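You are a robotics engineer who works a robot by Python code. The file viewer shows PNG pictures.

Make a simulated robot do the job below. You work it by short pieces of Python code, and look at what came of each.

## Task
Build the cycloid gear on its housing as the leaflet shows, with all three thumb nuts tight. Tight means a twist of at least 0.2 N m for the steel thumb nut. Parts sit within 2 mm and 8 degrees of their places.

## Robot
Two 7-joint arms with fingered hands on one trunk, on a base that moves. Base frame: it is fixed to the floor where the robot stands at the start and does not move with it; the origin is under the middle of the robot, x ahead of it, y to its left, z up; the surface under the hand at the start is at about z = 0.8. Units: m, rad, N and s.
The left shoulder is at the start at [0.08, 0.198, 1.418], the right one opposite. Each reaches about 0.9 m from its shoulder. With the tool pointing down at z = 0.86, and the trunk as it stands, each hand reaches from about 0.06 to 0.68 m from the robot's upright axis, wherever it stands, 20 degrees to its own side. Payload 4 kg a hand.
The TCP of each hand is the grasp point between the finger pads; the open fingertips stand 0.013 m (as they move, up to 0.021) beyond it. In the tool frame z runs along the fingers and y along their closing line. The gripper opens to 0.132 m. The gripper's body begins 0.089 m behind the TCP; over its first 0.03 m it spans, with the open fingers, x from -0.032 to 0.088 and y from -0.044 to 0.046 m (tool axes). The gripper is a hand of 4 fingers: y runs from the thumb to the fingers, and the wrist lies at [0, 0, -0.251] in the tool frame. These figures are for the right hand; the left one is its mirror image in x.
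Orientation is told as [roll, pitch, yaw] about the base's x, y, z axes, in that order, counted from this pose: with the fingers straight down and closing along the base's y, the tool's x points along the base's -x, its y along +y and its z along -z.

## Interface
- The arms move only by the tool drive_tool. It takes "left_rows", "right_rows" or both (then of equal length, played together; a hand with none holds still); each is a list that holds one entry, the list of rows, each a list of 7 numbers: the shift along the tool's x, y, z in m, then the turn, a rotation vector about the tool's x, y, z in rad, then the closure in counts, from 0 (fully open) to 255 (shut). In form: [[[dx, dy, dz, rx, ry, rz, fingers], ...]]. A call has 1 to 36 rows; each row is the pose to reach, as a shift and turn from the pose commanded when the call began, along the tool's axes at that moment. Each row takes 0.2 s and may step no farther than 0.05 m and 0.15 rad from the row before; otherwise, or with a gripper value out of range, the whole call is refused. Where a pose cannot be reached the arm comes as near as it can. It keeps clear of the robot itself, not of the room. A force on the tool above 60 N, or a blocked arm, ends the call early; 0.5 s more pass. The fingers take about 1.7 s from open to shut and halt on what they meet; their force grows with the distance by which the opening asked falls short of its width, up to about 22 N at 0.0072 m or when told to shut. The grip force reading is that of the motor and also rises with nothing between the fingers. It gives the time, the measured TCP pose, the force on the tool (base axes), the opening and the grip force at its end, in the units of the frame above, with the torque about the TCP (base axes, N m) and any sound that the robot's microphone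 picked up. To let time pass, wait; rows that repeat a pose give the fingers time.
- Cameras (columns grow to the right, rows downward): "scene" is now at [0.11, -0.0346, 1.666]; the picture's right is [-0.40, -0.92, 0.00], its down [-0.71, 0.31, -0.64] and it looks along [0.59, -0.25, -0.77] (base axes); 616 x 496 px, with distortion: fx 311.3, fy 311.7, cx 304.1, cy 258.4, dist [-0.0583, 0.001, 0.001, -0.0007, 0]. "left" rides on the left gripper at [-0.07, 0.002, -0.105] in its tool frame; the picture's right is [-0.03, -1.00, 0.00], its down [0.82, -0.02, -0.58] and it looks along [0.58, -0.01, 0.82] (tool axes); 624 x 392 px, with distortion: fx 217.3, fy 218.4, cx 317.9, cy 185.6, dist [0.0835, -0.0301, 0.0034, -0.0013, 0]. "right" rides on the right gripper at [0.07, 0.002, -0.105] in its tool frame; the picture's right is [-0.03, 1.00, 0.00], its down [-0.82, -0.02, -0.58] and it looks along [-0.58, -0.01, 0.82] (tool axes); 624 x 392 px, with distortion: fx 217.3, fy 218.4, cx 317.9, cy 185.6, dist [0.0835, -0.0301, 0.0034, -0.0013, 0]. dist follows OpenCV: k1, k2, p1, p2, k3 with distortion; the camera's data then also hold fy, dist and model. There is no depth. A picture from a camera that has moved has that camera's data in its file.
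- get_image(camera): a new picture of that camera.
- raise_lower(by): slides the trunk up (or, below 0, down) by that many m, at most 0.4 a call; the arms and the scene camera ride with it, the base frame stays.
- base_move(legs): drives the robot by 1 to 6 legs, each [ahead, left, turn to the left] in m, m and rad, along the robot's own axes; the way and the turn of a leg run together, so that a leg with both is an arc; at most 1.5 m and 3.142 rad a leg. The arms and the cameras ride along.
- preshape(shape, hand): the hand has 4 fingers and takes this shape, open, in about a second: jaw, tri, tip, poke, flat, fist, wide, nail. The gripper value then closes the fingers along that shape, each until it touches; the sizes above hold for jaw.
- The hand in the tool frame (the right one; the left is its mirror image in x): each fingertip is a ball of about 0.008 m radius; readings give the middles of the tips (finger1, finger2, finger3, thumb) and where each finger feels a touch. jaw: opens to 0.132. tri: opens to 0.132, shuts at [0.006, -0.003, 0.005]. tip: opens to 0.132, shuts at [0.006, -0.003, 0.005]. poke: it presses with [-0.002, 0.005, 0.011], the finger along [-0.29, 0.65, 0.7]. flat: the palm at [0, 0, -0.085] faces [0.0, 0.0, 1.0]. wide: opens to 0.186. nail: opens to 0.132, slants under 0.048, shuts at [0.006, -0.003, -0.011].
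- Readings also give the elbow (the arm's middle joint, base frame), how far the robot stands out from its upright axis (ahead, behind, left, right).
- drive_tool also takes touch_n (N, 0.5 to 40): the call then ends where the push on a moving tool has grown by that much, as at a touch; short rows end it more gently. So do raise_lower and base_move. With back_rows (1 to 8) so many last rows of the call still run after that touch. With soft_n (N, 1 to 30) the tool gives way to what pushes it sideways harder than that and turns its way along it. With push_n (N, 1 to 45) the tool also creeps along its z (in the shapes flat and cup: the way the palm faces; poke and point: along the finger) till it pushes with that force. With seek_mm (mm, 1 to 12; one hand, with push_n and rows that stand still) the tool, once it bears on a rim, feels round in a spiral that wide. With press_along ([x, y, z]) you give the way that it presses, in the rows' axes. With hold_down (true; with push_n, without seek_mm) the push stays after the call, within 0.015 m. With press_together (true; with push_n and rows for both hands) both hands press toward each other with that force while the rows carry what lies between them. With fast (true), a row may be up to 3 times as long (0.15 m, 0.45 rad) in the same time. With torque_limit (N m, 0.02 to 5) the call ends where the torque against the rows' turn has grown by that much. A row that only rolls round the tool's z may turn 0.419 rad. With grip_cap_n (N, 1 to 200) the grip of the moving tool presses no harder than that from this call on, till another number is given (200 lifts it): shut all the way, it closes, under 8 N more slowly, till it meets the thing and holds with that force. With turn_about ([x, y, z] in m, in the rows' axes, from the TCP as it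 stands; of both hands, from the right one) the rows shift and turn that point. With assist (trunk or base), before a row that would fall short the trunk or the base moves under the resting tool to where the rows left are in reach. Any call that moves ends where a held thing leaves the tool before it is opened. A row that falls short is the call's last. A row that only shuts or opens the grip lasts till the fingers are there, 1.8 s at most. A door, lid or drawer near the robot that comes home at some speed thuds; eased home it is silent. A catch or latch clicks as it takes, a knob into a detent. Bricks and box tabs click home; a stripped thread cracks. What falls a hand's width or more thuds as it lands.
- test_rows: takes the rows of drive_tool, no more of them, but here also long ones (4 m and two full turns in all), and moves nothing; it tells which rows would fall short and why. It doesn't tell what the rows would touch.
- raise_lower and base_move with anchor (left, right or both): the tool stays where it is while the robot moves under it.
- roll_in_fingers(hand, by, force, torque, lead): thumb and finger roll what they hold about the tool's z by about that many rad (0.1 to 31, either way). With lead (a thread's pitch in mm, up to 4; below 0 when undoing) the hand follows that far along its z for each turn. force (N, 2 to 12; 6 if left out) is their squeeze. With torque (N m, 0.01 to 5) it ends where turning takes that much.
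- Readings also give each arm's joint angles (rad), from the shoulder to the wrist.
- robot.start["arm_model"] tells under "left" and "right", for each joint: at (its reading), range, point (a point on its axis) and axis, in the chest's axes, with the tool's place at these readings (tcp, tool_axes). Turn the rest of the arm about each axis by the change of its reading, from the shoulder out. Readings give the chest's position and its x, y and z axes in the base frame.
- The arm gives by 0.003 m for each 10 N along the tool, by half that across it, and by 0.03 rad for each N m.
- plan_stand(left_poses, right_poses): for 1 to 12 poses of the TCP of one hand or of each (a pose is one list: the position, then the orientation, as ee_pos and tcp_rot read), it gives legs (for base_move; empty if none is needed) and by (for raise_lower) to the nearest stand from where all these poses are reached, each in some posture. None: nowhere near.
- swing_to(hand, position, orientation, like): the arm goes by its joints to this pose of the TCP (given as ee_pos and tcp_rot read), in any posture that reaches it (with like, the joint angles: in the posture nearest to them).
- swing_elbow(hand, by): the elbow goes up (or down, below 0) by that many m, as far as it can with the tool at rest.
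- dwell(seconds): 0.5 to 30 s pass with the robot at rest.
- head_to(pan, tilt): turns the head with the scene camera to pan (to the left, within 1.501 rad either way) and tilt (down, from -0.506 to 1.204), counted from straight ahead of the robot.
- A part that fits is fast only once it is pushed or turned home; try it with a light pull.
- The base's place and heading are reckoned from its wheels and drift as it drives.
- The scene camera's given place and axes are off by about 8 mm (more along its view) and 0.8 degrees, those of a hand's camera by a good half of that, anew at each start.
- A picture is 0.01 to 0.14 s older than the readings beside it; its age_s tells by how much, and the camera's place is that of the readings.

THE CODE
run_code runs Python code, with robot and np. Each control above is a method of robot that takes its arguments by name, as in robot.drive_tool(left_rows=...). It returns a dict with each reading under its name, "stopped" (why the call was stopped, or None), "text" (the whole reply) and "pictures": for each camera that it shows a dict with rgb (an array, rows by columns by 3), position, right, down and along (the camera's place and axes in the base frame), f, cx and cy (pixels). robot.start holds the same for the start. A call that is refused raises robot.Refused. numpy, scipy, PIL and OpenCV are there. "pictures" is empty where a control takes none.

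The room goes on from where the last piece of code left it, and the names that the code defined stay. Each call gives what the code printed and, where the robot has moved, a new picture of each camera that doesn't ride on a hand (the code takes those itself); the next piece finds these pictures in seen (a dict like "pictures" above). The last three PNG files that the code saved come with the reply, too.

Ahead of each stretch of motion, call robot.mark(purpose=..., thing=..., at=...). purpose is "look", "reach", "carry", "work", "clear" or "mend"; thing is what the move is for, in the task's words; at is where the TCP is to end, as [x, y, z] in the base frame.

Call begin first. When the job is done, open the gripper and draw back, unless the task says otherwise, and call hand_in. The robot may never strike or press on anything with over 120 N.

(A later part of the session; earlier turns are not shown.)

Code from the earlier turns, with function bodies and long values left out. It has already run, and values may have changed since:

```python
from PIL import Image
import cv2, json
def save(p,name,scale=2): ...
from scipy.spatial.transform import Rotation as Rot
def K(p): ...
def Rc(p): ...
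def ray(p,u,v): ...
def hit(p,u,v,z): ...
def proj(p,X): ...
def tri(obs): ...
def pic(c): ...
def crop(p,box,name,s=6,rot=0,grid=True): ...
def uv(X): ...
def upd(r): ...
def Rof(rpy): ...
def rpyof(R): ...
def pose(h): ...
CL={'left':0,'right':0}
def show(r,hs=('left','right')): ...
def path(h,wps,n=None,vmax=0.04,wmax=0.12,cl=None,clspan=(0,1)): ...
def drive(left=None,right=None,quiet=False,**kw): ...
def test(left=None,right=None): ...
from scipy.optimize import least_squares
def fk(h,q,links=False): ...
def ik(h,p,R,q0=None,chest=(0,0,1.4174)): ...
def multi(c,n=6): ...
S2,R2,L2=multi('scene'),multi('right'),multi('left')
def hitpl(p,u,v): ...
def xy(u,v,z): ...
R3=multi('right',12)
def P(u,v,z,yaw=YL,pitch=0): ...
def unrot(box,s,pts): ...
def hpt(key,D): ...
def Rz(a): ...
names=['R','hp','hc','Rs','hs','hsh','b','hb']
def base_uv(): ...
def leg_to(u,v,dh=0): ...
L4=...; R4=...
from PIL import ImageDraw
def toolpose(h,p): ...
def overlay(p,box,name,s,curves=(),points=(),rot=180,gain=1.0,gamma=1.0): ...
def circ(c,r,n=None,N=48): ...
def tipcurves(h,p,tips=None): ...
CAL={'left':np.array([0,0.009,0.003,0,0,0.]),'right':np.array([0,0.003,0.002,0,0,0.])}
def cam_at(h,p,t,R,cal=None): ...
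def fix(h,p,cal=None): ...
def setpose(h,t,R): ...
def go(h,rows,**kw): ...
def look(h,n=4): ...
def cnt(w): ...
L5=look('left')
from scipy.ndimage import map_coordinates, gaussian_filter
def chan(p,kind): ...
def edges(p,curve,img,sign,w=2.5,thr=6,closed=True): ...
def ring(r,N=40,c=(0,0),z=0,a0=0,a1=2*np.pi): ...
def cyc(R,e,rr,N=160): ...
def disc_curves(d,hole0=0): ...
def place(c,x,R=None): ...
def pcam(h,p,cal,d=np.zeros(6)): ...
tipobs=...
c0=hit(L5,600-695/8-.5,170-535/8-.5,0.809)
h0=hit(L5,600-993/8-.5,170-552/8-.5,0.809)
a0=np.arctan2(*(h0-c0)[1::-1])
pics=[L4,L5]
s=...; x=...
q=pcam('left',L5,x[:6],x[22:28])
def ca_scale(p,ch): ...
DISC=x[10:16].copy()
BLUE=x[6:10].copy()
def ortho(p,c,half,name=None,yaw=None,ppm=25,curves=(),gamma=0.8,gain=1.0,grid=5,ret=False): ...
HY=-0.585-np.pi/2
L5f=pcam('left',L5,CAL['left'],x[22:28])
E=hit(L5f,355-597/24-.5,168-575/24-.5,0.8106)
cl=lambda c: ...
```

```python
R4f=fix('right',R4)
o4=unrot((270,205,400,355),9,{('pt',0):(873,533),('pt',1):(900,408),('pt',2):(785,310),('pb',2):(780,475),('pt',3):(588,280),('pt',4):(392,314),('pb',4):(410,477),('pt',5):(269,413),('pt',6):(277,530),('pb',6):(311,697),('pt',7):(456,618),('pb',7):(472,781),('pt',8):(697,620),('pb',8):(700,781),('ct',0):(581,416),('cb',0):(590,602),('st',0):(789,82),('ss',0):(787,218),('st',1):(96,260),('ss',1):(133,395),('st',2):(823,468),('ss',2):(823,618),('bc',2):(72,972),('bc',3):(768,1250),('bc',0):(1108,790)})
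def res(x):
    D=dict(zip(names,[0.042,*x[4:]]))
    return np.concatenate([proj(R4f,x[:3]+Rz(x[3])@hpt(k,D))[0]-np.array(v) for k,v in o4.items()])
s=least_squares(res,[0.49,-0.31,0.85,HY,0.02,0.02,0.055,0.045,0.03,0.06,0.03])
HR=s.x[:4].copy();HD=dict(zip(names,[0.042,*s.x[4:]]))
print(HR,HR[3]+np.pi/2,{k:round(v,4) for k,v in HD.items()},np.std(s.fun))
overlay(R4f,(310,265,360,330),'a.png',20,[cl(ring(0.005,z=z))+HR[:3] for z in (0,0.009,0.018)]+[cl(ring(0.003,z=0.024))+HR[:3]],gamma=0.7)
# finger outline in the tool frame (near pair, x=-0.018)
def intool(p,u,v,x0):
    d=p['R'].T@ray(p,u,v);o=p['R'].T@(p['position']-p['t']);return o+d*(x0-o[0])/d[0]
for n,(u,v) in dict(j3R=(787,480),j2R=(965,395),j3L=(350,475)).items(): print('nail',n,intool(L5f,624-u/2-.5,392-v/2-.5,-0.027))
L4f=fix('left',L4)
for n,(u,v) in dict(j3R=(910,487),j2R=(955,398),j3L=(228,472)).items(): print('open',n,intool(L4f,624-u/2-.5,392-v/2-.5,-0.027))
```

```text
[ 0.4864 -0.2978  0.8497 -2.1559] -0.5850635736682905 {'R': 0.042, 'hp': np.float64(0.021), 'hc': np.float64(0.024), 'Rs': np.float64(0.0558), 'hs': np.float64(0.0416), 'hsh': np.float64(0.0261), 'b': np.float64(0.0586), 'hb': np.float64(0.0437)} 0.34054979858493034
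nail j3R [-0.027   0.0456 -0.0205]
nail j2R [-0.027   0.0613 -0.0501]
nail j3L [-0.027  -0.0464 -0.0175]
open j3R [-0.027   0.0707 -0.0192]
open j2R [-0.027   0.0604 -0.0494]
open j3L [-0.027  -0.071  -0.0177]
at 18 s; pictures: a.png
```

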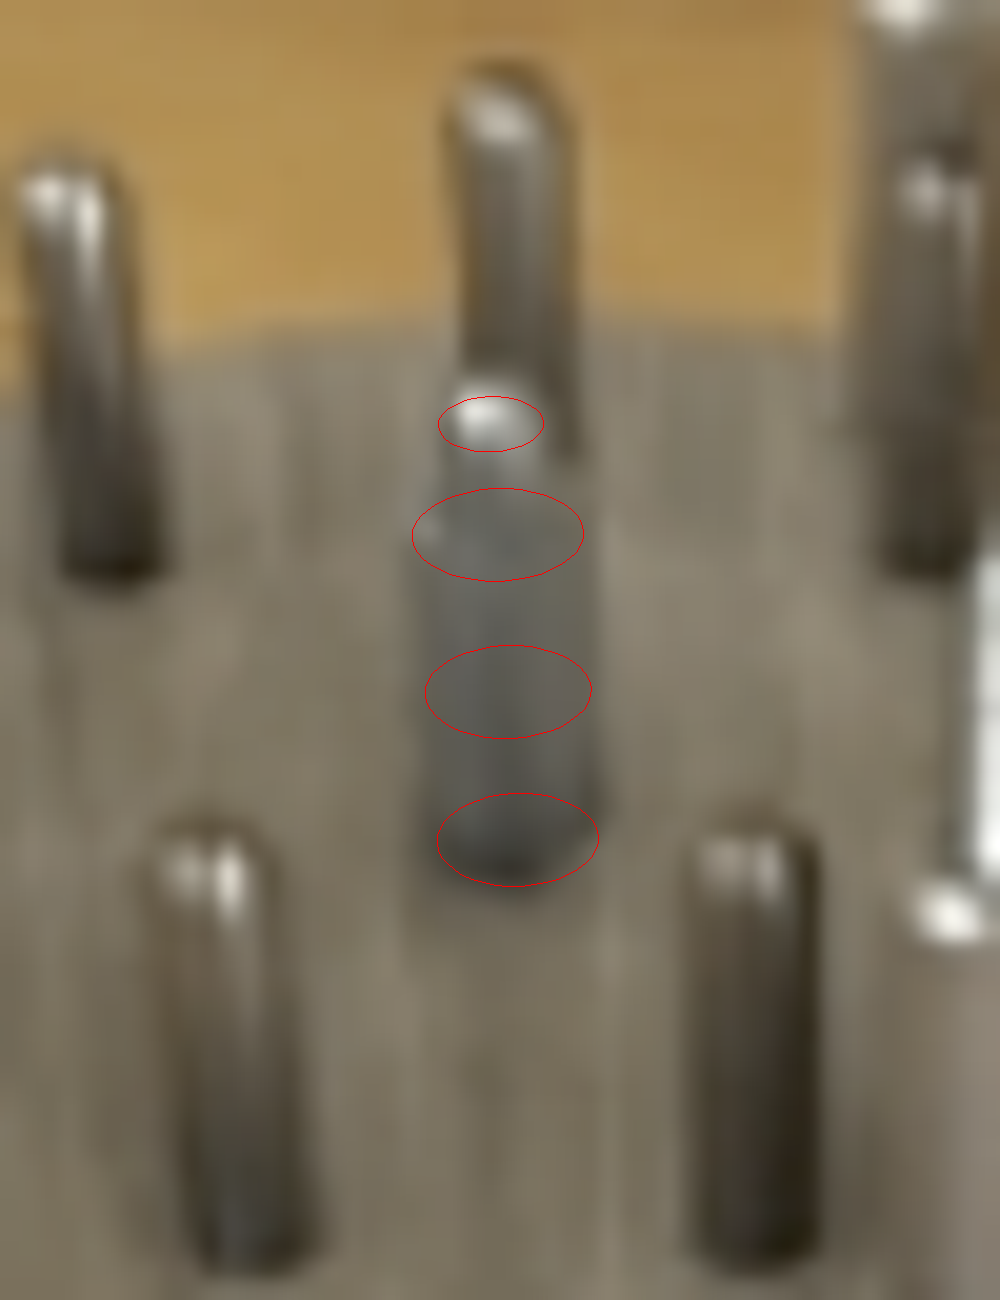

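```python
GP={'left':np.array([-0.018,0,0.005]),'right':np.array([0.018,0,0.005])}
def ori(h,fwd,tilt):
    """fwd: base-frame heading in which the hand's camera looks; tilt>0 leans the fingers forward"""
    return [0,tilt,fwd+np.pi] if h=='left' else [0,-tilt,fwd]
def gw(h,G,fwd,tilt,g=None):
    e=ori(h,fwd,tilt);return (np.array(G)-Rof(e)@(GP[h] if g is None else g),e)
def gpos(h): t,R=pose(h);return t+R@GP[h]
HF=HY+np.pi/2   # housing's +Y heading
E=E+Rz(HY)@[-0.0002,0.0006,0];print(E)
TZ=0.8015
fw=HF-np.radians(45);tilt=np.radians(25)
w=gw('left',[E[0],E[1],TZ+0.008+0.022],fw,tilt)
rows=path('left',[w],cl=cnt(0.038),clspan=(0,0.9),n=8)
t1=robot.test_rows(left_rows=[rows])['text'];print(t1)
H0=HR[:3]
rows2=path('left',[w,gw('left',[E[0],E[1],0.92],fw,tilt),gw('left',H0+[0,0,0.07],fw-0.087,tilt),gw('left',H0+[0,0,0.015],fw-0.087,tilt)])
print(len(rows2),robot.test_rows(left_rows=[rows2])['text'])
```

```text
[0.7004 0.0059 0.8106]
left hand would fall short: row 6, 7, 8 (row 6: joint 5 at its end (1 is at the shoulder); short by 0.001 m and 0.052 rad; another posture of the arm reaches the last pose; with assist the robot looks for a place from which the rows are in reach)
left fingertips at the last pose, as now bent (base frame): [[0.674, 0.008, 0.846], [0.68, -0.024, 0.862], [0.729, -0.014, 0.862], [0.723, 0.018, 0.846]]
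29 left hand would fall short: row 8, 9, 10, 11, 12, 13 (row 8: joint 5 at its end (1 is at the shoulder); short by 0.003 m and 0.122 rad; another posture of the arm reaches the last pose; with assist the robot looks for a place from which the rows are in reach)
left fingertips at the last pose, as now bent (base frame): [[0.46, -0.294, 0.88], [0.464, -0.326, 0.895], [0.513, -0.32, 0.895], [0.51, -0.288, 0.88]]
at 18 s; pictures: scene
```

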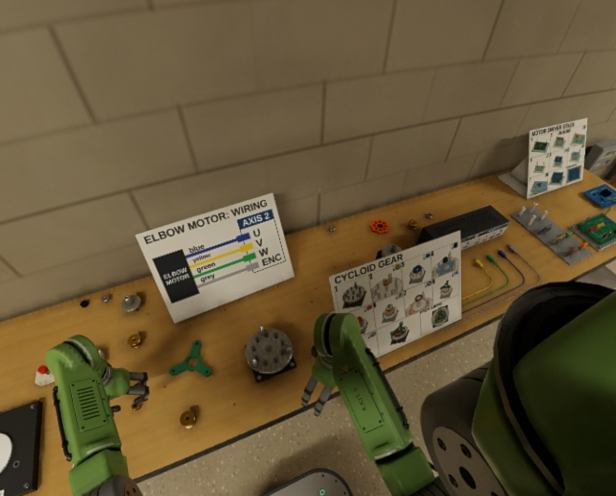

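```python
def T(h,rows): return robot.test_rows(**{h+'_rows':[rows]})['text'].split('\n')[0]
for f,tl in [(-35,25),(-30,25),(-25,25),(-30,22),(-20,25)]:
    fw=HF+np.radians(f);tilt=np.radians(tl)
    rows2=path('left',[gw('left',[E[0],E[1],TZ+0.008],fw,tilt),gw('left',[E[0],E[1],0.90],fw,tilt),gw('left',H0+[0,0,0.07],fw-0.087,tilt),gw('left',H0+[0,0,0.015],fw-0.087,tilt)])
    w=gw('left',H0+[0,0,0.015],fw-0.087,tilt);wr=w[0]+Rof(w[1])@[0,0,-0.251];cm=w[0]+Rof(w[1])@[-0.088,0,-0.1]
    print(f,tl,T('left',rows2),'wrist gap',np.linalg.norm((wr-pose('right')[0])[:2]).round(3),np.linalg.norm((cm-pose('right')[0])[:2]).round(3))
```

```text
-35 25 left hand would fall short: row 6, 7, 8, 9, 10, 11, 12, 13 (row 6: joint 5 at its end (1 is at the shoulder); short by 0.003 m and 0.07 rad; another posture of the arm reaches the last pose; with assist the robot looks for a place from which the rows are in reach) wrist gap 0.191 0.196
-30 25 left hand would fall short: row 6, 7, 8, 9, 10, 11, 12, 13 (row 6: joint 5 at its end (1 is at the shoulder); short by 0.003 m and 0.07 rad; another posture of the arm reaches the last pose; with assist the robot looks for a place from which the rows are in reach) wrist gap 0.183 0.187
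-25 25 left hand would fall short: row 6, 7, 8, 9, 10, 11 (row 6: joint 5 at its end (1 is at the shoulder); short by 0.004 m and 0.087 rad; another posture of the arm reaches the last pose; with assist the robot looks for a place from which the rows are in reach) wrist gap 0.176 0.177
-30 22 left hand would fall short: row 6, 7, 8, 9, 10 (row 6: joint 5 at its end (1 is at the shoulder); short by 0.002 m and 0.052 rad; another posture of the arm reaches the last pose; with assist the robot looks for a place from which the rows are in reach) wrist gap 0.182 0.186
-20 25 left hand would fall short: row 5, 6, 7, 8, 9 (row 5: joint 5 at its end (1 is at the shoulder); short by 0.003 m and 0.052 rad; another posture of the arm reaches the last pose; with assist the robot looks for a place from which the rows are in reach) wrist gap 0.168 0.168
at 18 s; pictures: scene
```

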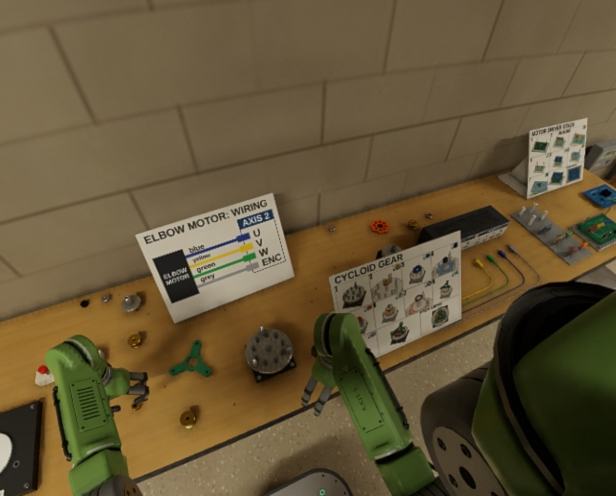

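```python
for f,tl in [(-45,20),(-45,18),(-30,19),(-30,17),(-15,20),(-10,20),(0,20),(0,25),(-60,20),(-75,20)]:
    fw=HF+np.radians(f);tilt=np.radians(tl)
    rows2=path('left',[gw('left',[E[0],E[1],TZ+0.008],fw,tilt),gw('left',[E[0],E[1],0.90],fw,tilt),gw('left',H0+[0,0,0.07],fw-0.087,tilt),gw('left',H0+[0,0,0.015],fw-0.087,tilt)])
    w=gw('left',H0+[0,0,0.015],fw-0.087,tilt);wr=w[0]+Rof(w[1])@[0,0,-0.251];cm=w[0]+Rof(w[1])@[-0.088,0,-0.1]
    print(f,tl,T('left',rows2)[:150],'wrist gap',np.linalg.norm((wr-pose('right')[0])[:2]).round(3),np.linalg.norm((cm-pose('right')[0])[:2]).round(3))
```

```text
-45 20 left hand would fall short: row 8, 9, 10, 11 (row 8: joint 5 at its end (1 is at the shoulder); short by 0.004 m and 0.087 rad; another posture of the wrist gap 0.2 0.21
-45 18 left hand would fall short: row 9, 10, 11 (row 9: joint 3, 5 at its end (1 is at the shoulder); short by 0.003 m and 0.052 rad; another posture of the wrist gap 0.197 0.209
-30 19 left hand would fall short: row 7, 8, 9 (row 7: joint 5 at its end (1 is at the shoulder); short by 0.003 m and 0.052 rad; another posture of the arm  wrist gap 0.181 0.185
-30 17 every row is in reach wrist gap 0.181 0.184
-15 20 left hand would fall short: row 7 (row 7: joint 5 at its end (1 is at the shoulder); short by 0.006 m and 0.017 rad; another posture of the arm reache wrist gap 0.163 0.159
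-10 20 every row is in reach wrist gap 0.157 0.15
0 20 every row is in reach wrist gap 0.146 0.133
0 25 every row is in reach wrist gap 0.136 0.131
-60 20 left hand would fall short: row 10, 11, 12, 13, 14 (row 10: joint 5 at its end (1 is at the shoulder); short by 0.004 m and 0.105 rad; another posture wrist gap 0.217 0.233
-75 20 left hand would fall short: row 11, 12, 13, 14, 15, 16, 33 (row 11: joint 5 at its end (1 is at the shoulder); short by 0.002 m and 0.052 rad; another wrist gap 0.232 0.253
at 18 s; pictures: scene
```

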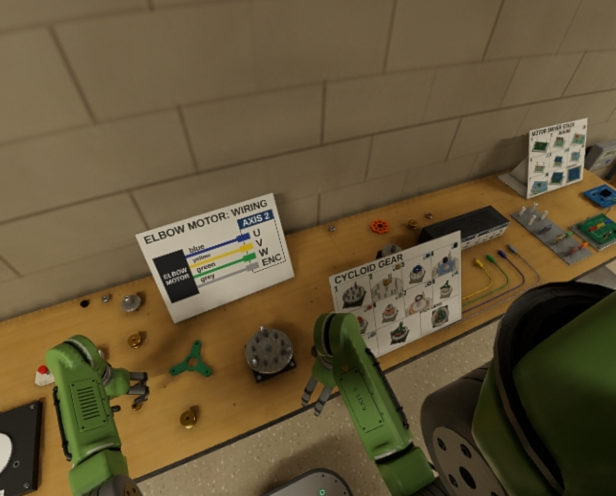

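```python
fw=HF+np.radians(-10);tilt=np.radians(20)
keep=pose('left'),pose('right')
robot.mark(purpose='reach',thing='brass eccentric',at=list(gw('left',[E[0],E[1],TZ+0.008],fw,tilt)[0]))
r=upd(robot.preshape(shape='tip',hand='left'));CL['left']=0;print(r['left_width'],r['left_fingertips'])
setpose('left',*keep[0]);setpose('right',*keep[1])
rows=path('left',[gw('left',[E[0],E[1],TZ+0.008+0.022],fw,tilt)],cl=cnt(0.038),clspan=(0,0.85),n=7)
r=go('left',rows);print(r['left_fingertips'])
L6=look('left')
overlay(L6,(0,0,624,392),'a.png',2,tipcurves('left',L6['raw'])+[cl(ring(0.012))+E],[E],gamma=0.8)
```

```text
0.1274 [[-0.0177, 0.0738, 0.0043], [0.0181, 0.0738, 0.0049], [0.0177, -0.0743, 0.0052], [-0.0179, -0.0728, 0.0059]]
t 21.3 stopped: None base [0.1258, 0.0396, -0.57]
  left [0.7114, -0.0034, 0.8433] [0.0, 0.345, 2.383] F [0.3, -0.4, -0.1] T [0.07, 0.01, 0.0] w 0.0398 g 0.9 q [0.265, -0.154, 0.457, 1.285, 2.855, 1.518, 0.649]
  | left joints allow a turn about the tool's z of: [3.665, -2.269]
  cmd [ 0.7115 -0.0046  0.8424] [0.     0.3491 2.3821] reading-cmd mm [-0.1  1.2  0.9]
[[-0.0179, 0.0219, 0.0034], [0.0178, 0.0221, 0.0036], [0.0182, -0.0217, 0.0038], [-0.0183, -0.0302, 0.0046]]
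  cam-tool [ 0.7119 -0.0038  0.8431] [-0.0007  0.3488  2.3842] minus cmd mm [0.4 0.7 0.8]
at 21 s; pictures: scene, a.png
```

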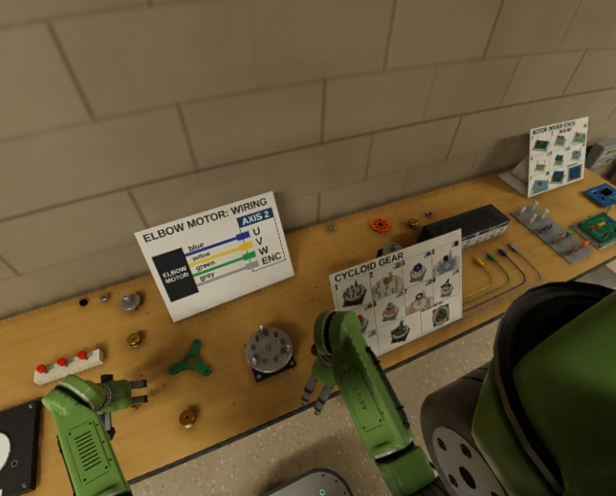

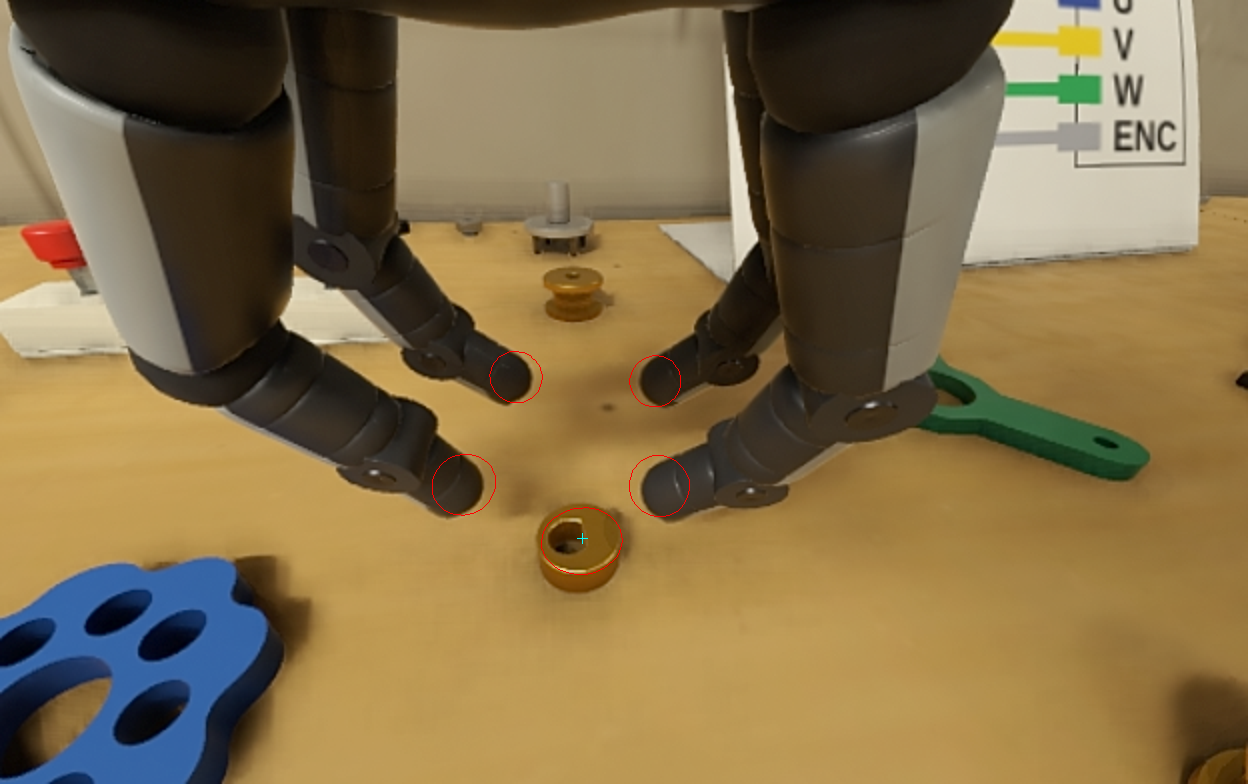

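```python
def tips_now(h):
    r=robot.test_rows(**{h+'_rows':[[[0,0,0,0,0,0,CL[h]]]]});a=np.array(r[h+' fingertips at the last pose, as now bent (base frame)']);t,R=pose(h);return a,(a-t)@R
print(tips_now('left'))
crop(L6,(260,85,420,230),'a.png',9,180,False)
ortho(L6,E,0.02,'b.png',curves=[cl(ring(0.012))+E,cl(ring(0.012))+E-[0,0,0.009]])
overlay(L6,(470,0,624,130),'c.png',8,[place(c,BLUE) for c,_ in disc_curves(DISC)])
for n,(u,v) in dict(j3R=(752,492),j2R=(872,412),j3L=(378,475)).items(): print('tip',n,intool(L6,624-u/2-.5,392-v/2-.5,-0.027))
```

```text
(array([[ 0.684, -0.01 ,  0.833],
       [ 0.709, -0.033,  0.845],
       [ 0.739, -0.001,  0.845],
       [ 0.721,  0.028,  0.832]]), array([[-0.0184,  0.0228,  0.0033],
       [ 0.0176,  0.0223,  0.0036],
       [ 0.0173, -0.0216,  0.0035],
       [-0.0181, -0.0302,  0.0044]]))
tip j3R [-0.027   0.0402 -0.0142]
tip j2R [-0.027   0.0505 -0.0453]
tip j3L [-0.027  -0.0405 -0.0178]
at 21 s; pictures: scene, a.png, b.png, c.png
```

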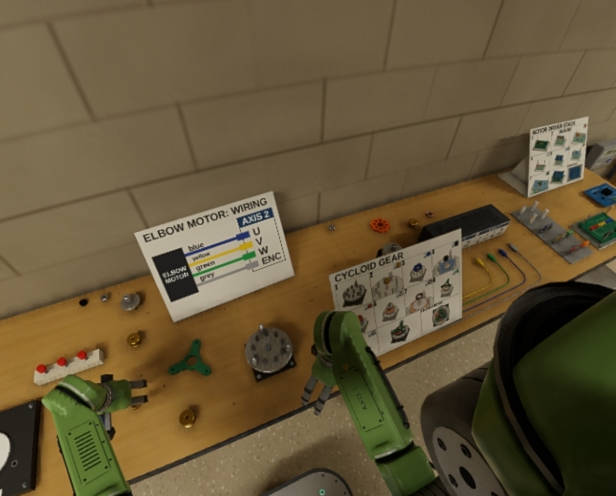

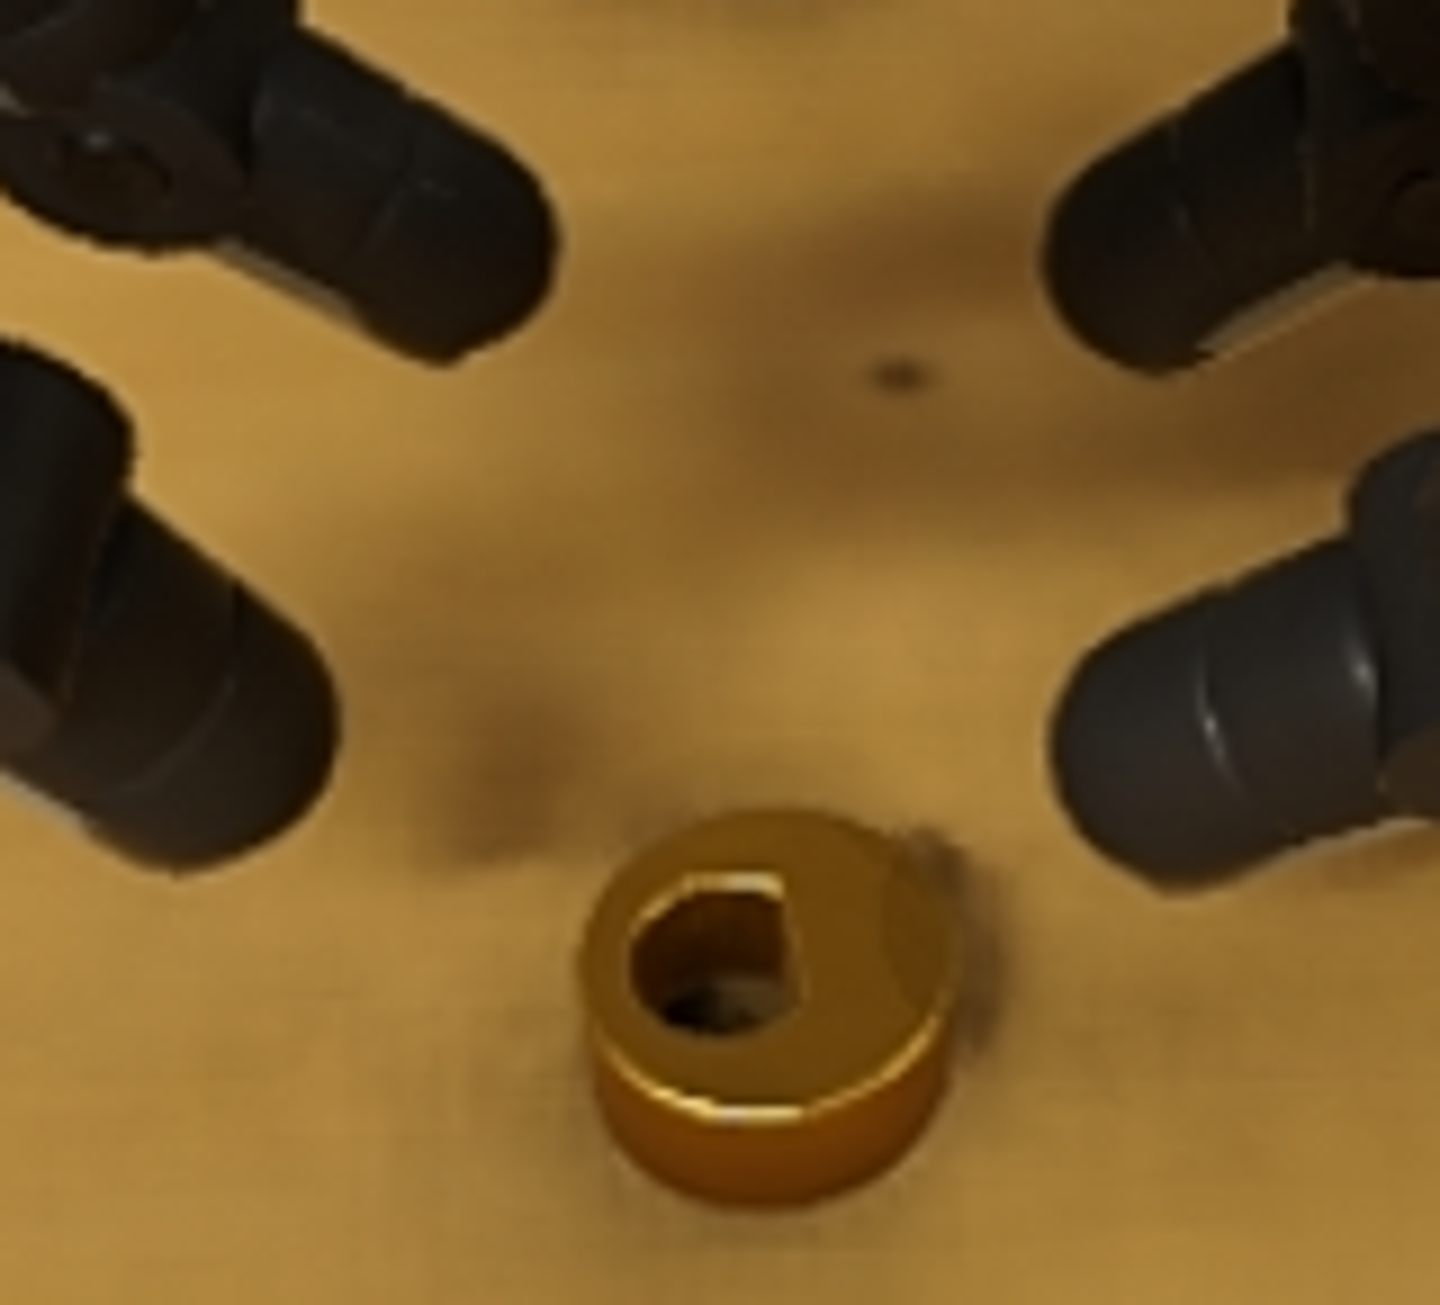

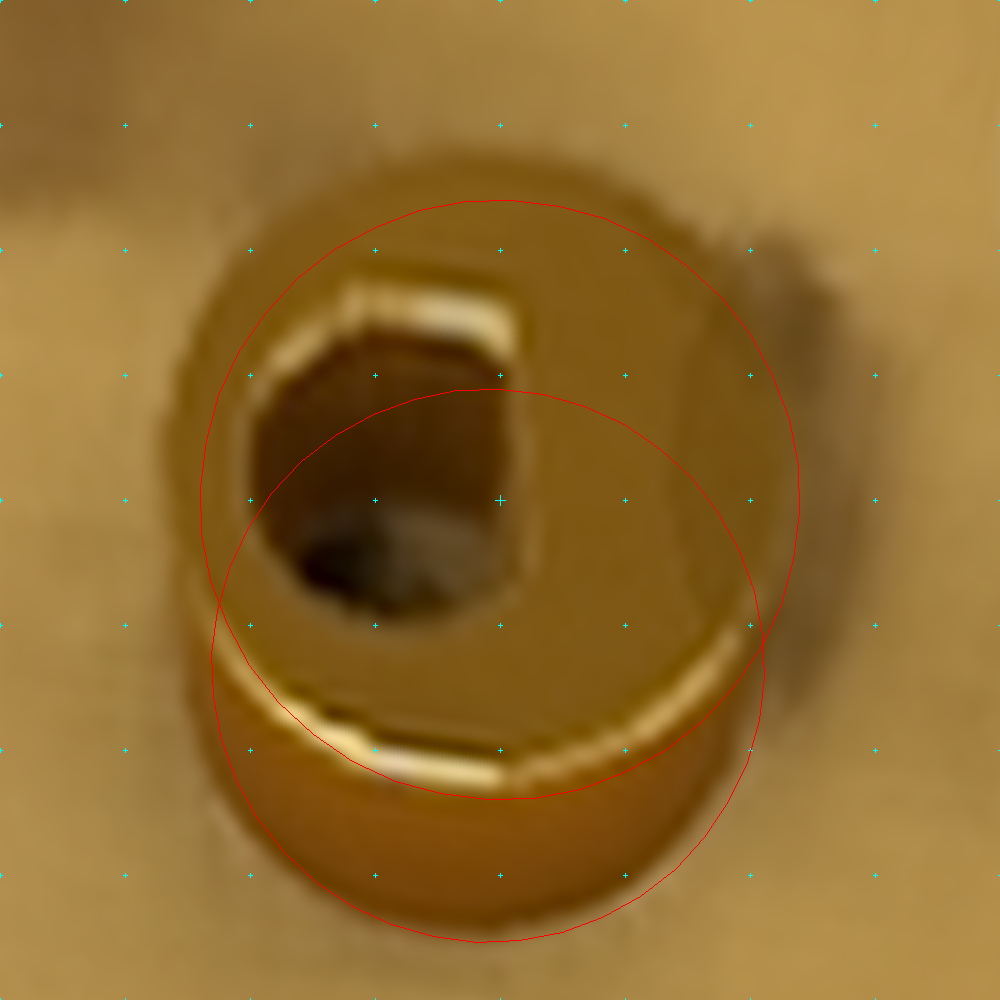

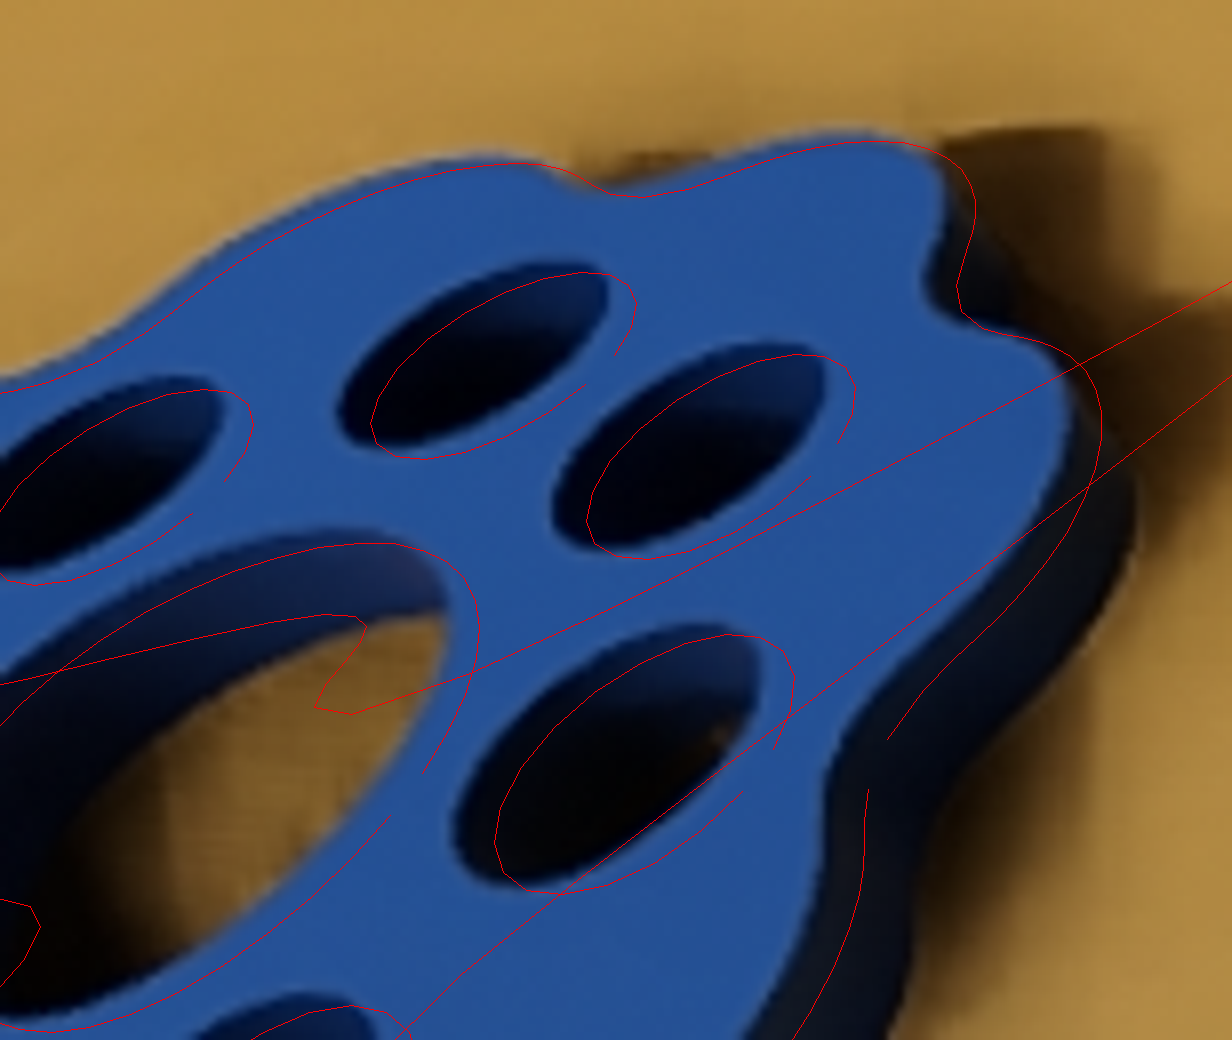

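```python
def fproj(q,X):
    Xc=(np.atleast_2d(X)-q['position'])@Rc(q);x=Xc[:,0]/Xc[:,2];y=Xc[:,1]/Xc[:,2];r2=np.minimum(x*x+y*y,3.5)
    k1,k2,p1,p2,k3=q['dist'];f=1+k1*r2+k2*r2*r2
    return np.c_[q['f']*(x*f+2*p1*x*y+p2*(r2+2*x*x))+q['cx'],q['fy']*(y*f+p1*(r2+2*y*y)+2*p2*x*y)+q['cy']]
proj=lambda p,X:fproj(p,np.array(X,float))
def luma(p): return p['rgb'].astype(float)@[.299,.587,.114]
class BA:
    def __init__(s): s.v={};s.pr={};s.pics={};s.E=[];s.Pt=[];s.X=[]
    def var(s,n,val,sig): s.v[n]=np.array(val,float);s.pr[n]=(np.array(val,float),np.broadcast_to(np.array(sig,float),np.shape(val)).copy())
    def pic(s,n,h,p,sig=(.0005,.0015)):
        raw=p.get('raw',p);s.pics[n]=(h,raw,*toolpose(h,raw));s.var('d'+n,np.zeros(6),[sig[0]]*3+[sig[1]]*3)
    def cam(s,n,v=None):
        v=v or s.v;h,raw,t,R=s.pics[n];d=v['d'+n]
        return cam_at(h,raw,t+d[:3],Rot.from_rotvec(d[3:]).as_matrix()@R,v.get('cal'+h,CAL[h]))
    def edge(s,n,f,img,sign,thr=8,sig=0.4,closed=True,mask=None): s.E.append((n,f,img,sign,thr,sig,closed,mask))
    def point(s,n,f,uv_,sig=0.4): s.Pt.append((n,f,np.array(uv_,float),sig))
    def solve(s,ws=(3,2,1.2),verbose=True):
        ks=list(s.v);idx=np.cumsum([0]+[s.v[k].size for k in ks]);un=lambda x:{k:x[idx[i]:idx[i+1]] for i,k in enumerate(ks)}
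        mu=np.concatenate([s.pr[k][0] for k in ks]);sg=np.concatenate([s.pr[k][1] for k in ks])
        x=np.concatenate([s.v[k] for k in ks])
        for w in (ws if s.E else [0]):
            v=un(x);C={n:s.cam(n,v) for n in s.pics};ob=[]
            for n,f,img,sign,thr,sig,closed,mask in s.E:
                i,pt,nn=edges(C[n],f(v,C[n]),img,sign,w,thr,closed)
                if mask is not None and len(i): m=mask(pt);i,pt,nn=i[m],pt[m],nn[m]
                ob.append((i,pt,nn))
            rob=lambda r:np.sign(r)*np.sqrt(np.log1p(r*r))
            def res(x,parts=False):
                v=un(x);C={n:s.cam(n,v) for n in s.pics};o=[]
                for (n,f,_,_,_,sig,_,_),(i,pt,nn) in zip(s.E,ob):
                    if len(i): o.append(rob(np.sum((proj(C[n],f(v,C[n])[i])-pt)*nn,1)/sig)*0.7)
                p=[((proj(C[n],f(v,C[n]))-u)/sig).ravel() for n,f,u,sig in s.Pt]
                if parts: return o,p
                return np.concatenate(o+p+[g(v,C) for g in s.X]+[(x-mu)/sg])
            r=least_squares(res,x,x_scale=np.minimum(sg,0.002),max_nfev=25);x=r.x
        s.v=un(x);s.ob=ob;cov=np.linalg.inv(r.jac.T@r.jac);s.sd=un(np.sqrt(np.diag(cov)));o,p=res(x,True);s.pres=p
        if verbose:
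            for k in ks: print(k,s.v[k],'+-',(s.sd[k]*1000).round(2))
            if o: print('edge med',np.median(np.abs(np.concatenate(o))).round(2),sum(map(len,o)))
            if p: print('pt rms',np.sqrt(np.mean(np.concatenate(p)**2)).round(2),np.abs(np.concatenate(p)).max().round(1))
        return s.v
def viewarc(c,r,q,a0,a1,N=24):
    """arc of a horizontal circle; angles in degrees from the direction away from the camera"""
    d=np.array(c)-q['position'];a=np.arctan2(d[1],d[0]);return ring(r,N,c[:2],c[2],a+np.radians(a0),a+np.radians(a1))
def add_disc(b,n,p,key,img=None,hole0=0,mask=None,which=range(10),thr=10):
    for k in which:
        b.edge(n,(lambda v,q,k=k:place(dcurve(v['disc'] if 'disc' in v else DISC,k,hole0),v[key])),img if img is not None else chan(p,'B'),1 if k==0 else -1,thr=thr,mask=mask)
def dcurve(d,k,hole0=0):
    R,e,rr,Rh,rh,rb=d
    if k==0: return cyc(R,e,rr,120)
    if k==1: return ring(rb,32)
    a=hole0+(k-2)*np.pi/4;return ring(rh,16,(Rh*np.cos(a),Rh*np.sin(a)))
b=BA();b.var('calleft',np.zeros(6),[.006]*3+[.008]*3);b.v['calleft']=CAL['left'].copy()
b.var('blue',BLUE,[.01,.01,.01,.1]);b.var('disc',DISC,.002);b.var('ecc',[*E[:2],0.0122,0.009],[.01,.01,.001,.001])
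for n,p in dict(L4=L4,L5=L5,L6=L6).items():
    b.pic(n,'left',p);add_disc(b,n,p,'blue')
    if n!='L4':
        b.edge(n,lambda v,q:viewarc([*v['ecc'][:2],v['blue'][2]-0.0003],v['ecc'][2],q,-10,100),luma(p),-1,thr=4,closed=False)
        b.edge(n,lambda v,q:viewarc([*v['ecc'][:2],v['blue'][2]-v['ecc'][3]],v['ecc'][2],q,115,245),luma(p),-1,thr=4,closed=False)
b.v['dL5'][:3]=[0.0001,-0.0008,0.0004];b.v['dL6'][:3]=Rz(HY)@[0.001,-0.001,0]
for k,u in tipobs.items(): b.point('L5',lambda v,q,k=k:q['t']+q['R']@np.array(k),u,0.8)
v=b.solve((4,2.5,1.5))
```

```text
calleft [ 0.0015  0.0077  0.0015 -0.0052 -0.0077  0.0018] +- [0.47 0.37 0.65 1.87 2.04 3.66]
blue [ 0.7377  0.1165  0.813  -2.225 ] +- [0.75 0.58 0.91 3.77]
disc [0.0419 0.0028 0.0045 0.0233 0.006  0.0125] +- [0.47 0.05 0.39 0.11 0.04 0.07]
ecc [0.7001 0.0071 0.0124 0.0095] +- [0.66 0.57 0.12 0.41]
dL4 [-0.0001  0.0001 -0.0002  0.0003  0.0003 -0.0001] +- [0.45 0.45 0.48 1.42 1.42 1.43]
dL5 [ 0.0003  0.0001  0.0007 -0.0008 -0.0004 -0.0002] +- [0.34 0.36 0.37 1.34 1.36 1.19]
dL6 [-0.0003 -0.0002 -0.0005  0.0003  0.0002  0.0003] +- [0.36 0.35 0.4  1.34 1.4  1.23]
edge med 0.22 781
pt rms 0.61 1.0
at 21 s; pictures: none, as the robot has not moved
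```

```python
CAL['left']=v['calleft'].copy();BLUE=v['blue'].copy();DISC=v['disc'].copy();E=np.array([*v['ecc'][:2],v['blue'][2]]);TZ=0.8035
def lin(h,steps,cl=None):
    """steps: cumulative base-frame shifts from the present commanded pose"""
    p0,R0=pose(h);cl=CL[h] if cl is None else cl
    return [[*map(float,R0.T@np.array(s_,float)),0.,0.,0.,float(cl)] for s_ in steps]
q=b.cam('L6');g=np.array([-0.018,-0.002,0.004]);Gnow=q['t']+q['R']@g
d=np.array([E[0],E[1],TZ+0.008])-Gnow;print(d)
steps=[d*[.6,.6,0]+[0,0,d[2]*.3],d*[1,1,0]+[0,0,d[2]*.6],d+[0,0,0.005]]+[d+[0,0,z] for z in (0.0035,0.0025,0.0015,0.0007,0,-0.0007,-0.0014,-0.0021,-0.0028)]
r=go('left',lin('left',steps),touch_n=2.0);print(r['left_fingertips'])
L7=look('left');print(gpos('left'))
overlay(L7,(200,60,480,260),'a.png',5,tipcurves('left',L7['raw'])+[cl(ring(0.0124))+E],[E],gamma=0.8)
```

```text
[-0.0016 -0.0009 -0.0213]
t 25.0 stopped: stopped in row 10 (left hand): the force on the tool changed by as much as was asked; the commanded pose now lies on the row's line, as far along as the tool got base [0.1258, 0.0396, -0.57]
  left [0.7092, -0.0058, 0.8223] [0.001, 0.342, 2.384] F [0.5, 0.1, 2.0] T [0.0, 0.06, 0.0] w 0.0382 g 0.1 q [0.262, -0.096, 0.333, 1.335, 2.862, 1.499, 0.658]
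  | left_touch: [[-0.0226, 0.0268, 0.0143], -, -, -]
  | left joints allow a turn about the tool's z of: [3.665, -2.269]
  | stopped in row 10 (left hand): the force on the tool changed by as much as was asked; the commanded pose now lies on the row's line, as far along as the tool got
[[-0.0179, 0.0273, 0.0061], [0.0175, 0.0274, 0.0045], [0.0182, -0.0267, 0.0051], [-0.0176, -0.027, 0.0048]]
  cam-tool [ 0.7087 -0.0049  0.8217] [-0.0001  0.3465  2.3834] minus cmd mm [-0.5  0.9 -0.6]
[0.6981 0.0047 0.8116]
at 25 s; pictures: scene, a.png
```

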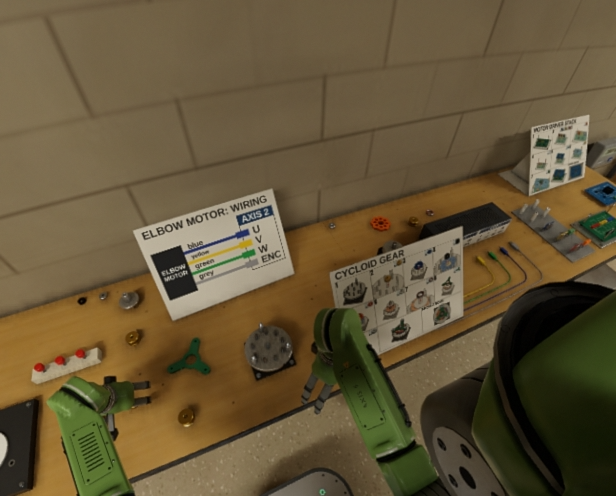

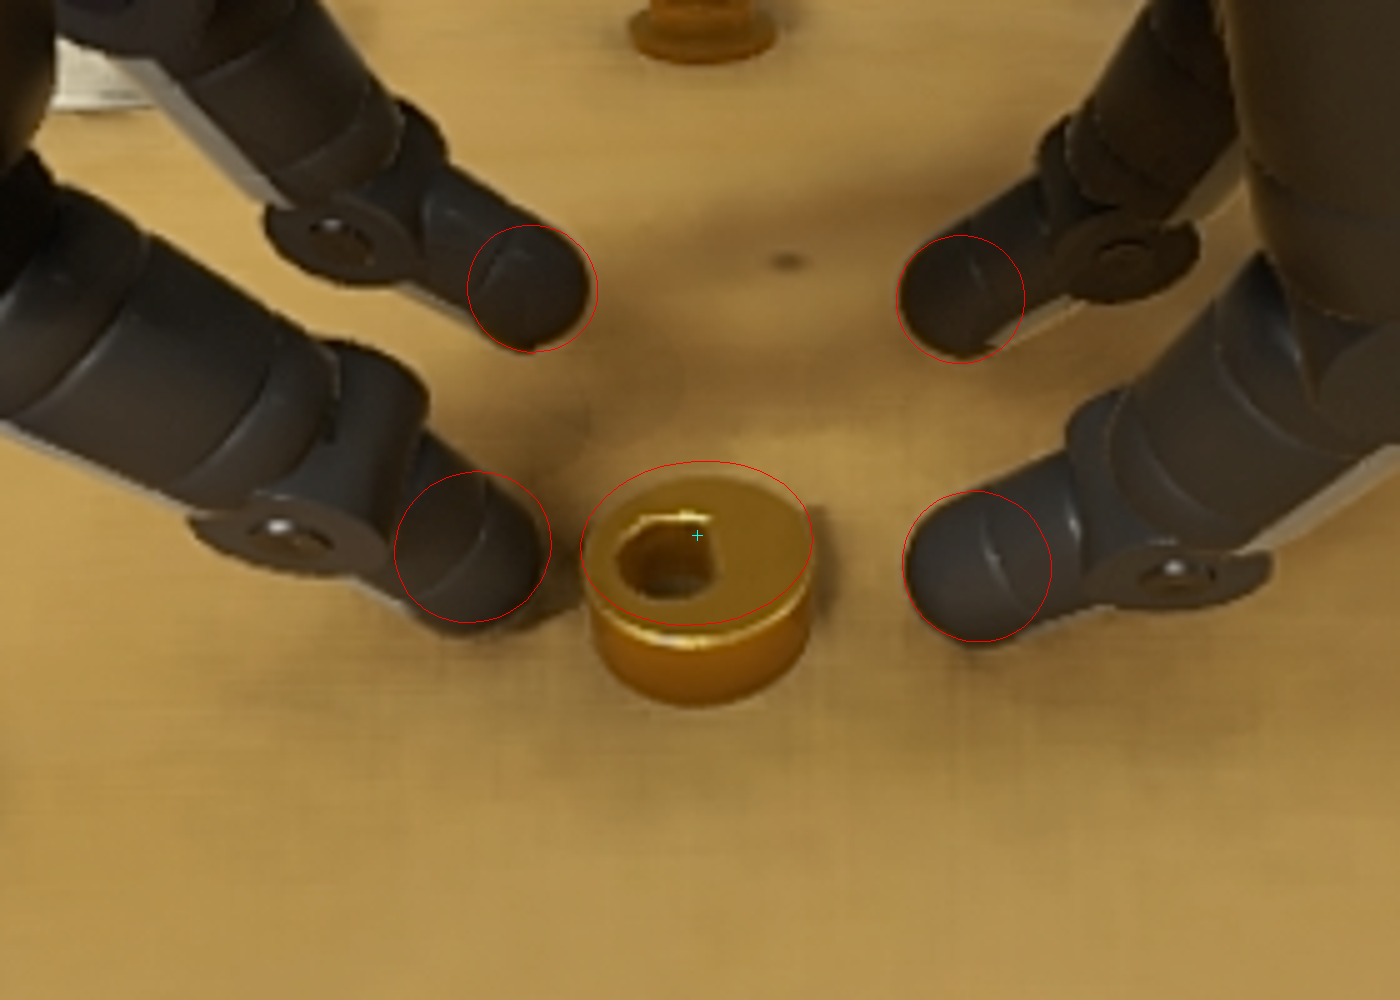

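```python
TZ=0.8025
t,R=pose('left');d=R@[0,-0.0025,0]+[0,0,0.0005]
rows=lin('left',[d])+lin('left',[d],255)+lin('left',[d],255)
r=go('left',rows,grip_cap_n=14);print(r['left_fingertips'])
L8=look('left');print(gpos('left'))
overlay(L8,(200,60,480,260),'a.png',5,tipcurves('left',L8['raw']),gamma=0.8)
```

```text
t 27.4 stopped: None base [0.1258, 0.0396, -0.571]
  left [0.7117, -0.0035, 0.8264] [-0.004, 0.346, 2.382] F [0.2, 0.6, 4.6] T [0.03, 0.03, 0.01] w 0.0135 g 14.1 q [0.267, -0.099, 0.339, 1.36, 2.848, 1.531, 0.644]
  | left_touch: [[-0.0185, 0.0078, 0.0053], -, -, [-0.0198, -0.0148, 0.0108]]
  | left joints allow a turn about the tool's z of: [3.665, -2.269]
  cmd [ 0.7109 -0.004   0.8228] [0.001 0.342 2.384] reading-cmd mm [0.8 0.5 3.6]
[[-0.0182, 0.0131, 0.0022], [0.0181, 0.0052, 0.0046], [0.0183, -0.0049, 0.0043], [-0.0182, -0.0137, 0.0036]]
  cam-tool [ 0.7119 -0.0025  0.8265] [-0.0025  0.3497  2.3845] minus cmd mm [1.  1.5 3.7]
[0.6998 0.0065 0.8121]
at 27 s; pictures: scene, a.png
```

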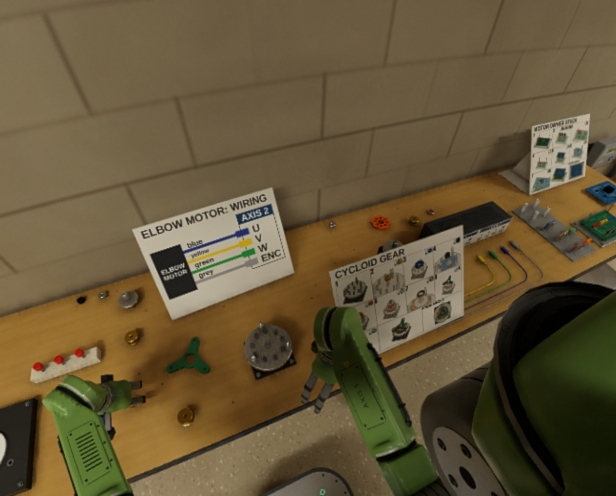

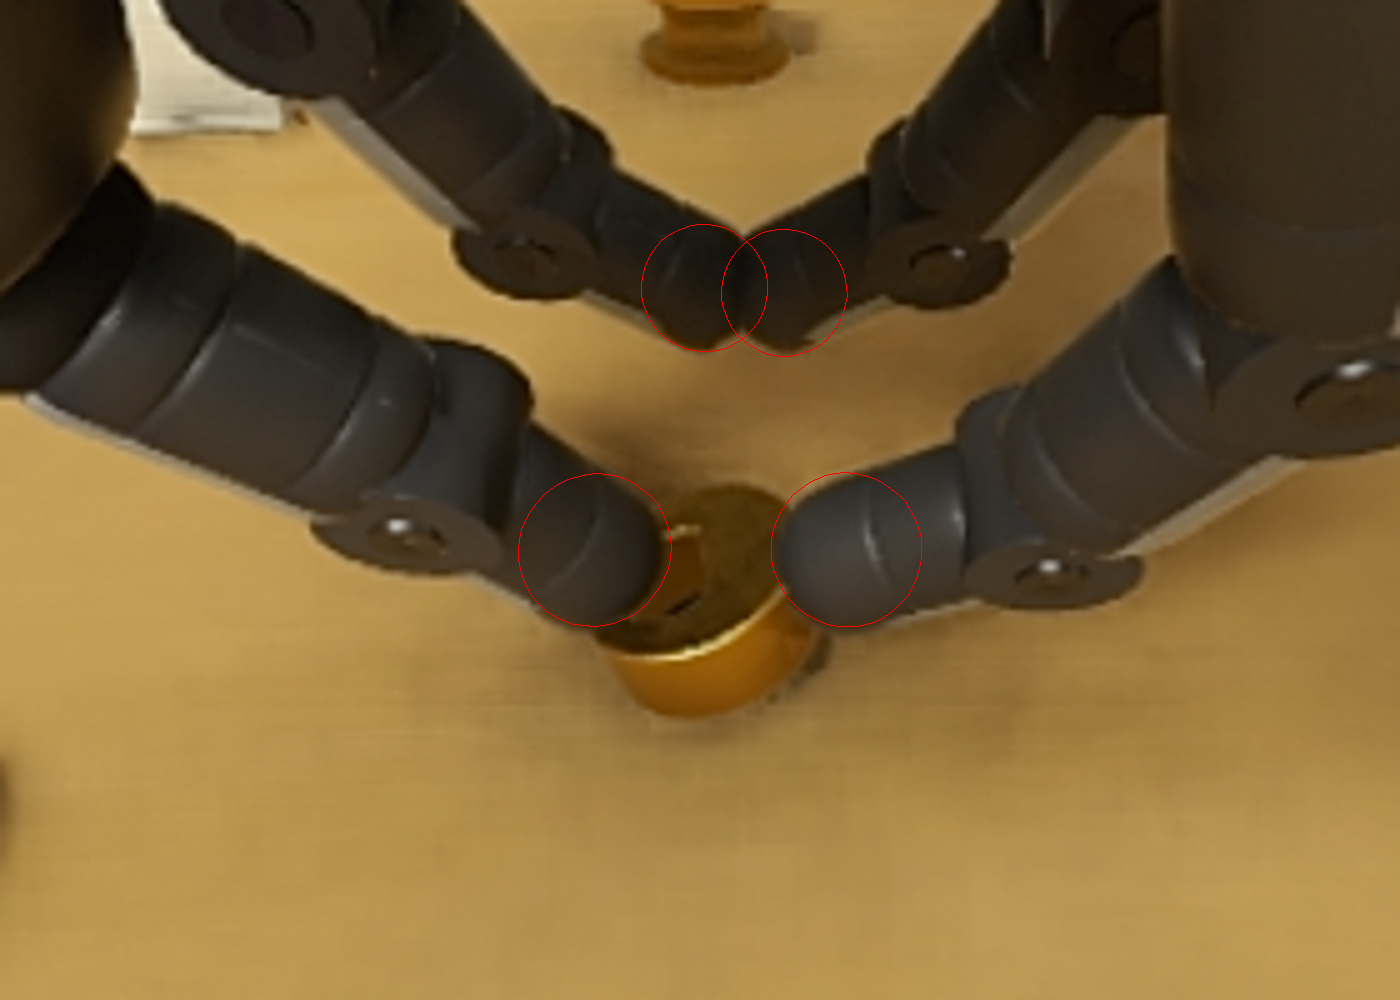

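```python
robot.mark(purpose='mend',thing='brass eccentric',at=list(pose('left')[0]))
rows=[lin('left',[[0,0,z]],cnt(w))[0] for z,w in [(0.002,0.012),(0.003,0.017),(0.004,0.022),(0.004,0.027),(0.004,0.032),(0.004,0.036),(0.004,0.036)]]
r=go('left',rows);print(r['left_fingertips'])
L9=look('left');print(gpos('left'))
overlay(L9,(200,60,480,260),'a.png',5,tipcurves('left',L9['raw']),gamma=0.8)
```

```text
t 29.6 stopped: None base [0.1258, 0.0396, -0.571]
  left [0.7114, -0.0038, 0.8275] [-0.002, 0.344, 2.384] F [-0.3, -0.2, 0.2] T [-0.05, 0.03, -0.01] w 0.0362 g 0.0 q [0.269, -0.101, 0.344, 1.365, 2.845, 1.541, 0.641]
  | left joints allow a turn about the tool's z of: [3.665, -2.269]
  cmd [ 0.7109 -0.004   0.8268] [0.001 0.342 2.384] reading-cmd mm [0.5 0.2 0.7]
[[-0.0171, 0.0259, 0.0051], [0.0179, 0.0259, 0.0044], [0.0171, -0.0255, 0.0056], [-0.0185, -0.0262, 0.0046]]
  cam-tool [ 0.712  -0.0036  0.828 ] [-0.0004  0.3482  2.385 ] minus cmd mm [1.1 0.4 1.2]
[0.6998 0.0065 0.8161]
at 30 s; pictures: scene, a.png
```

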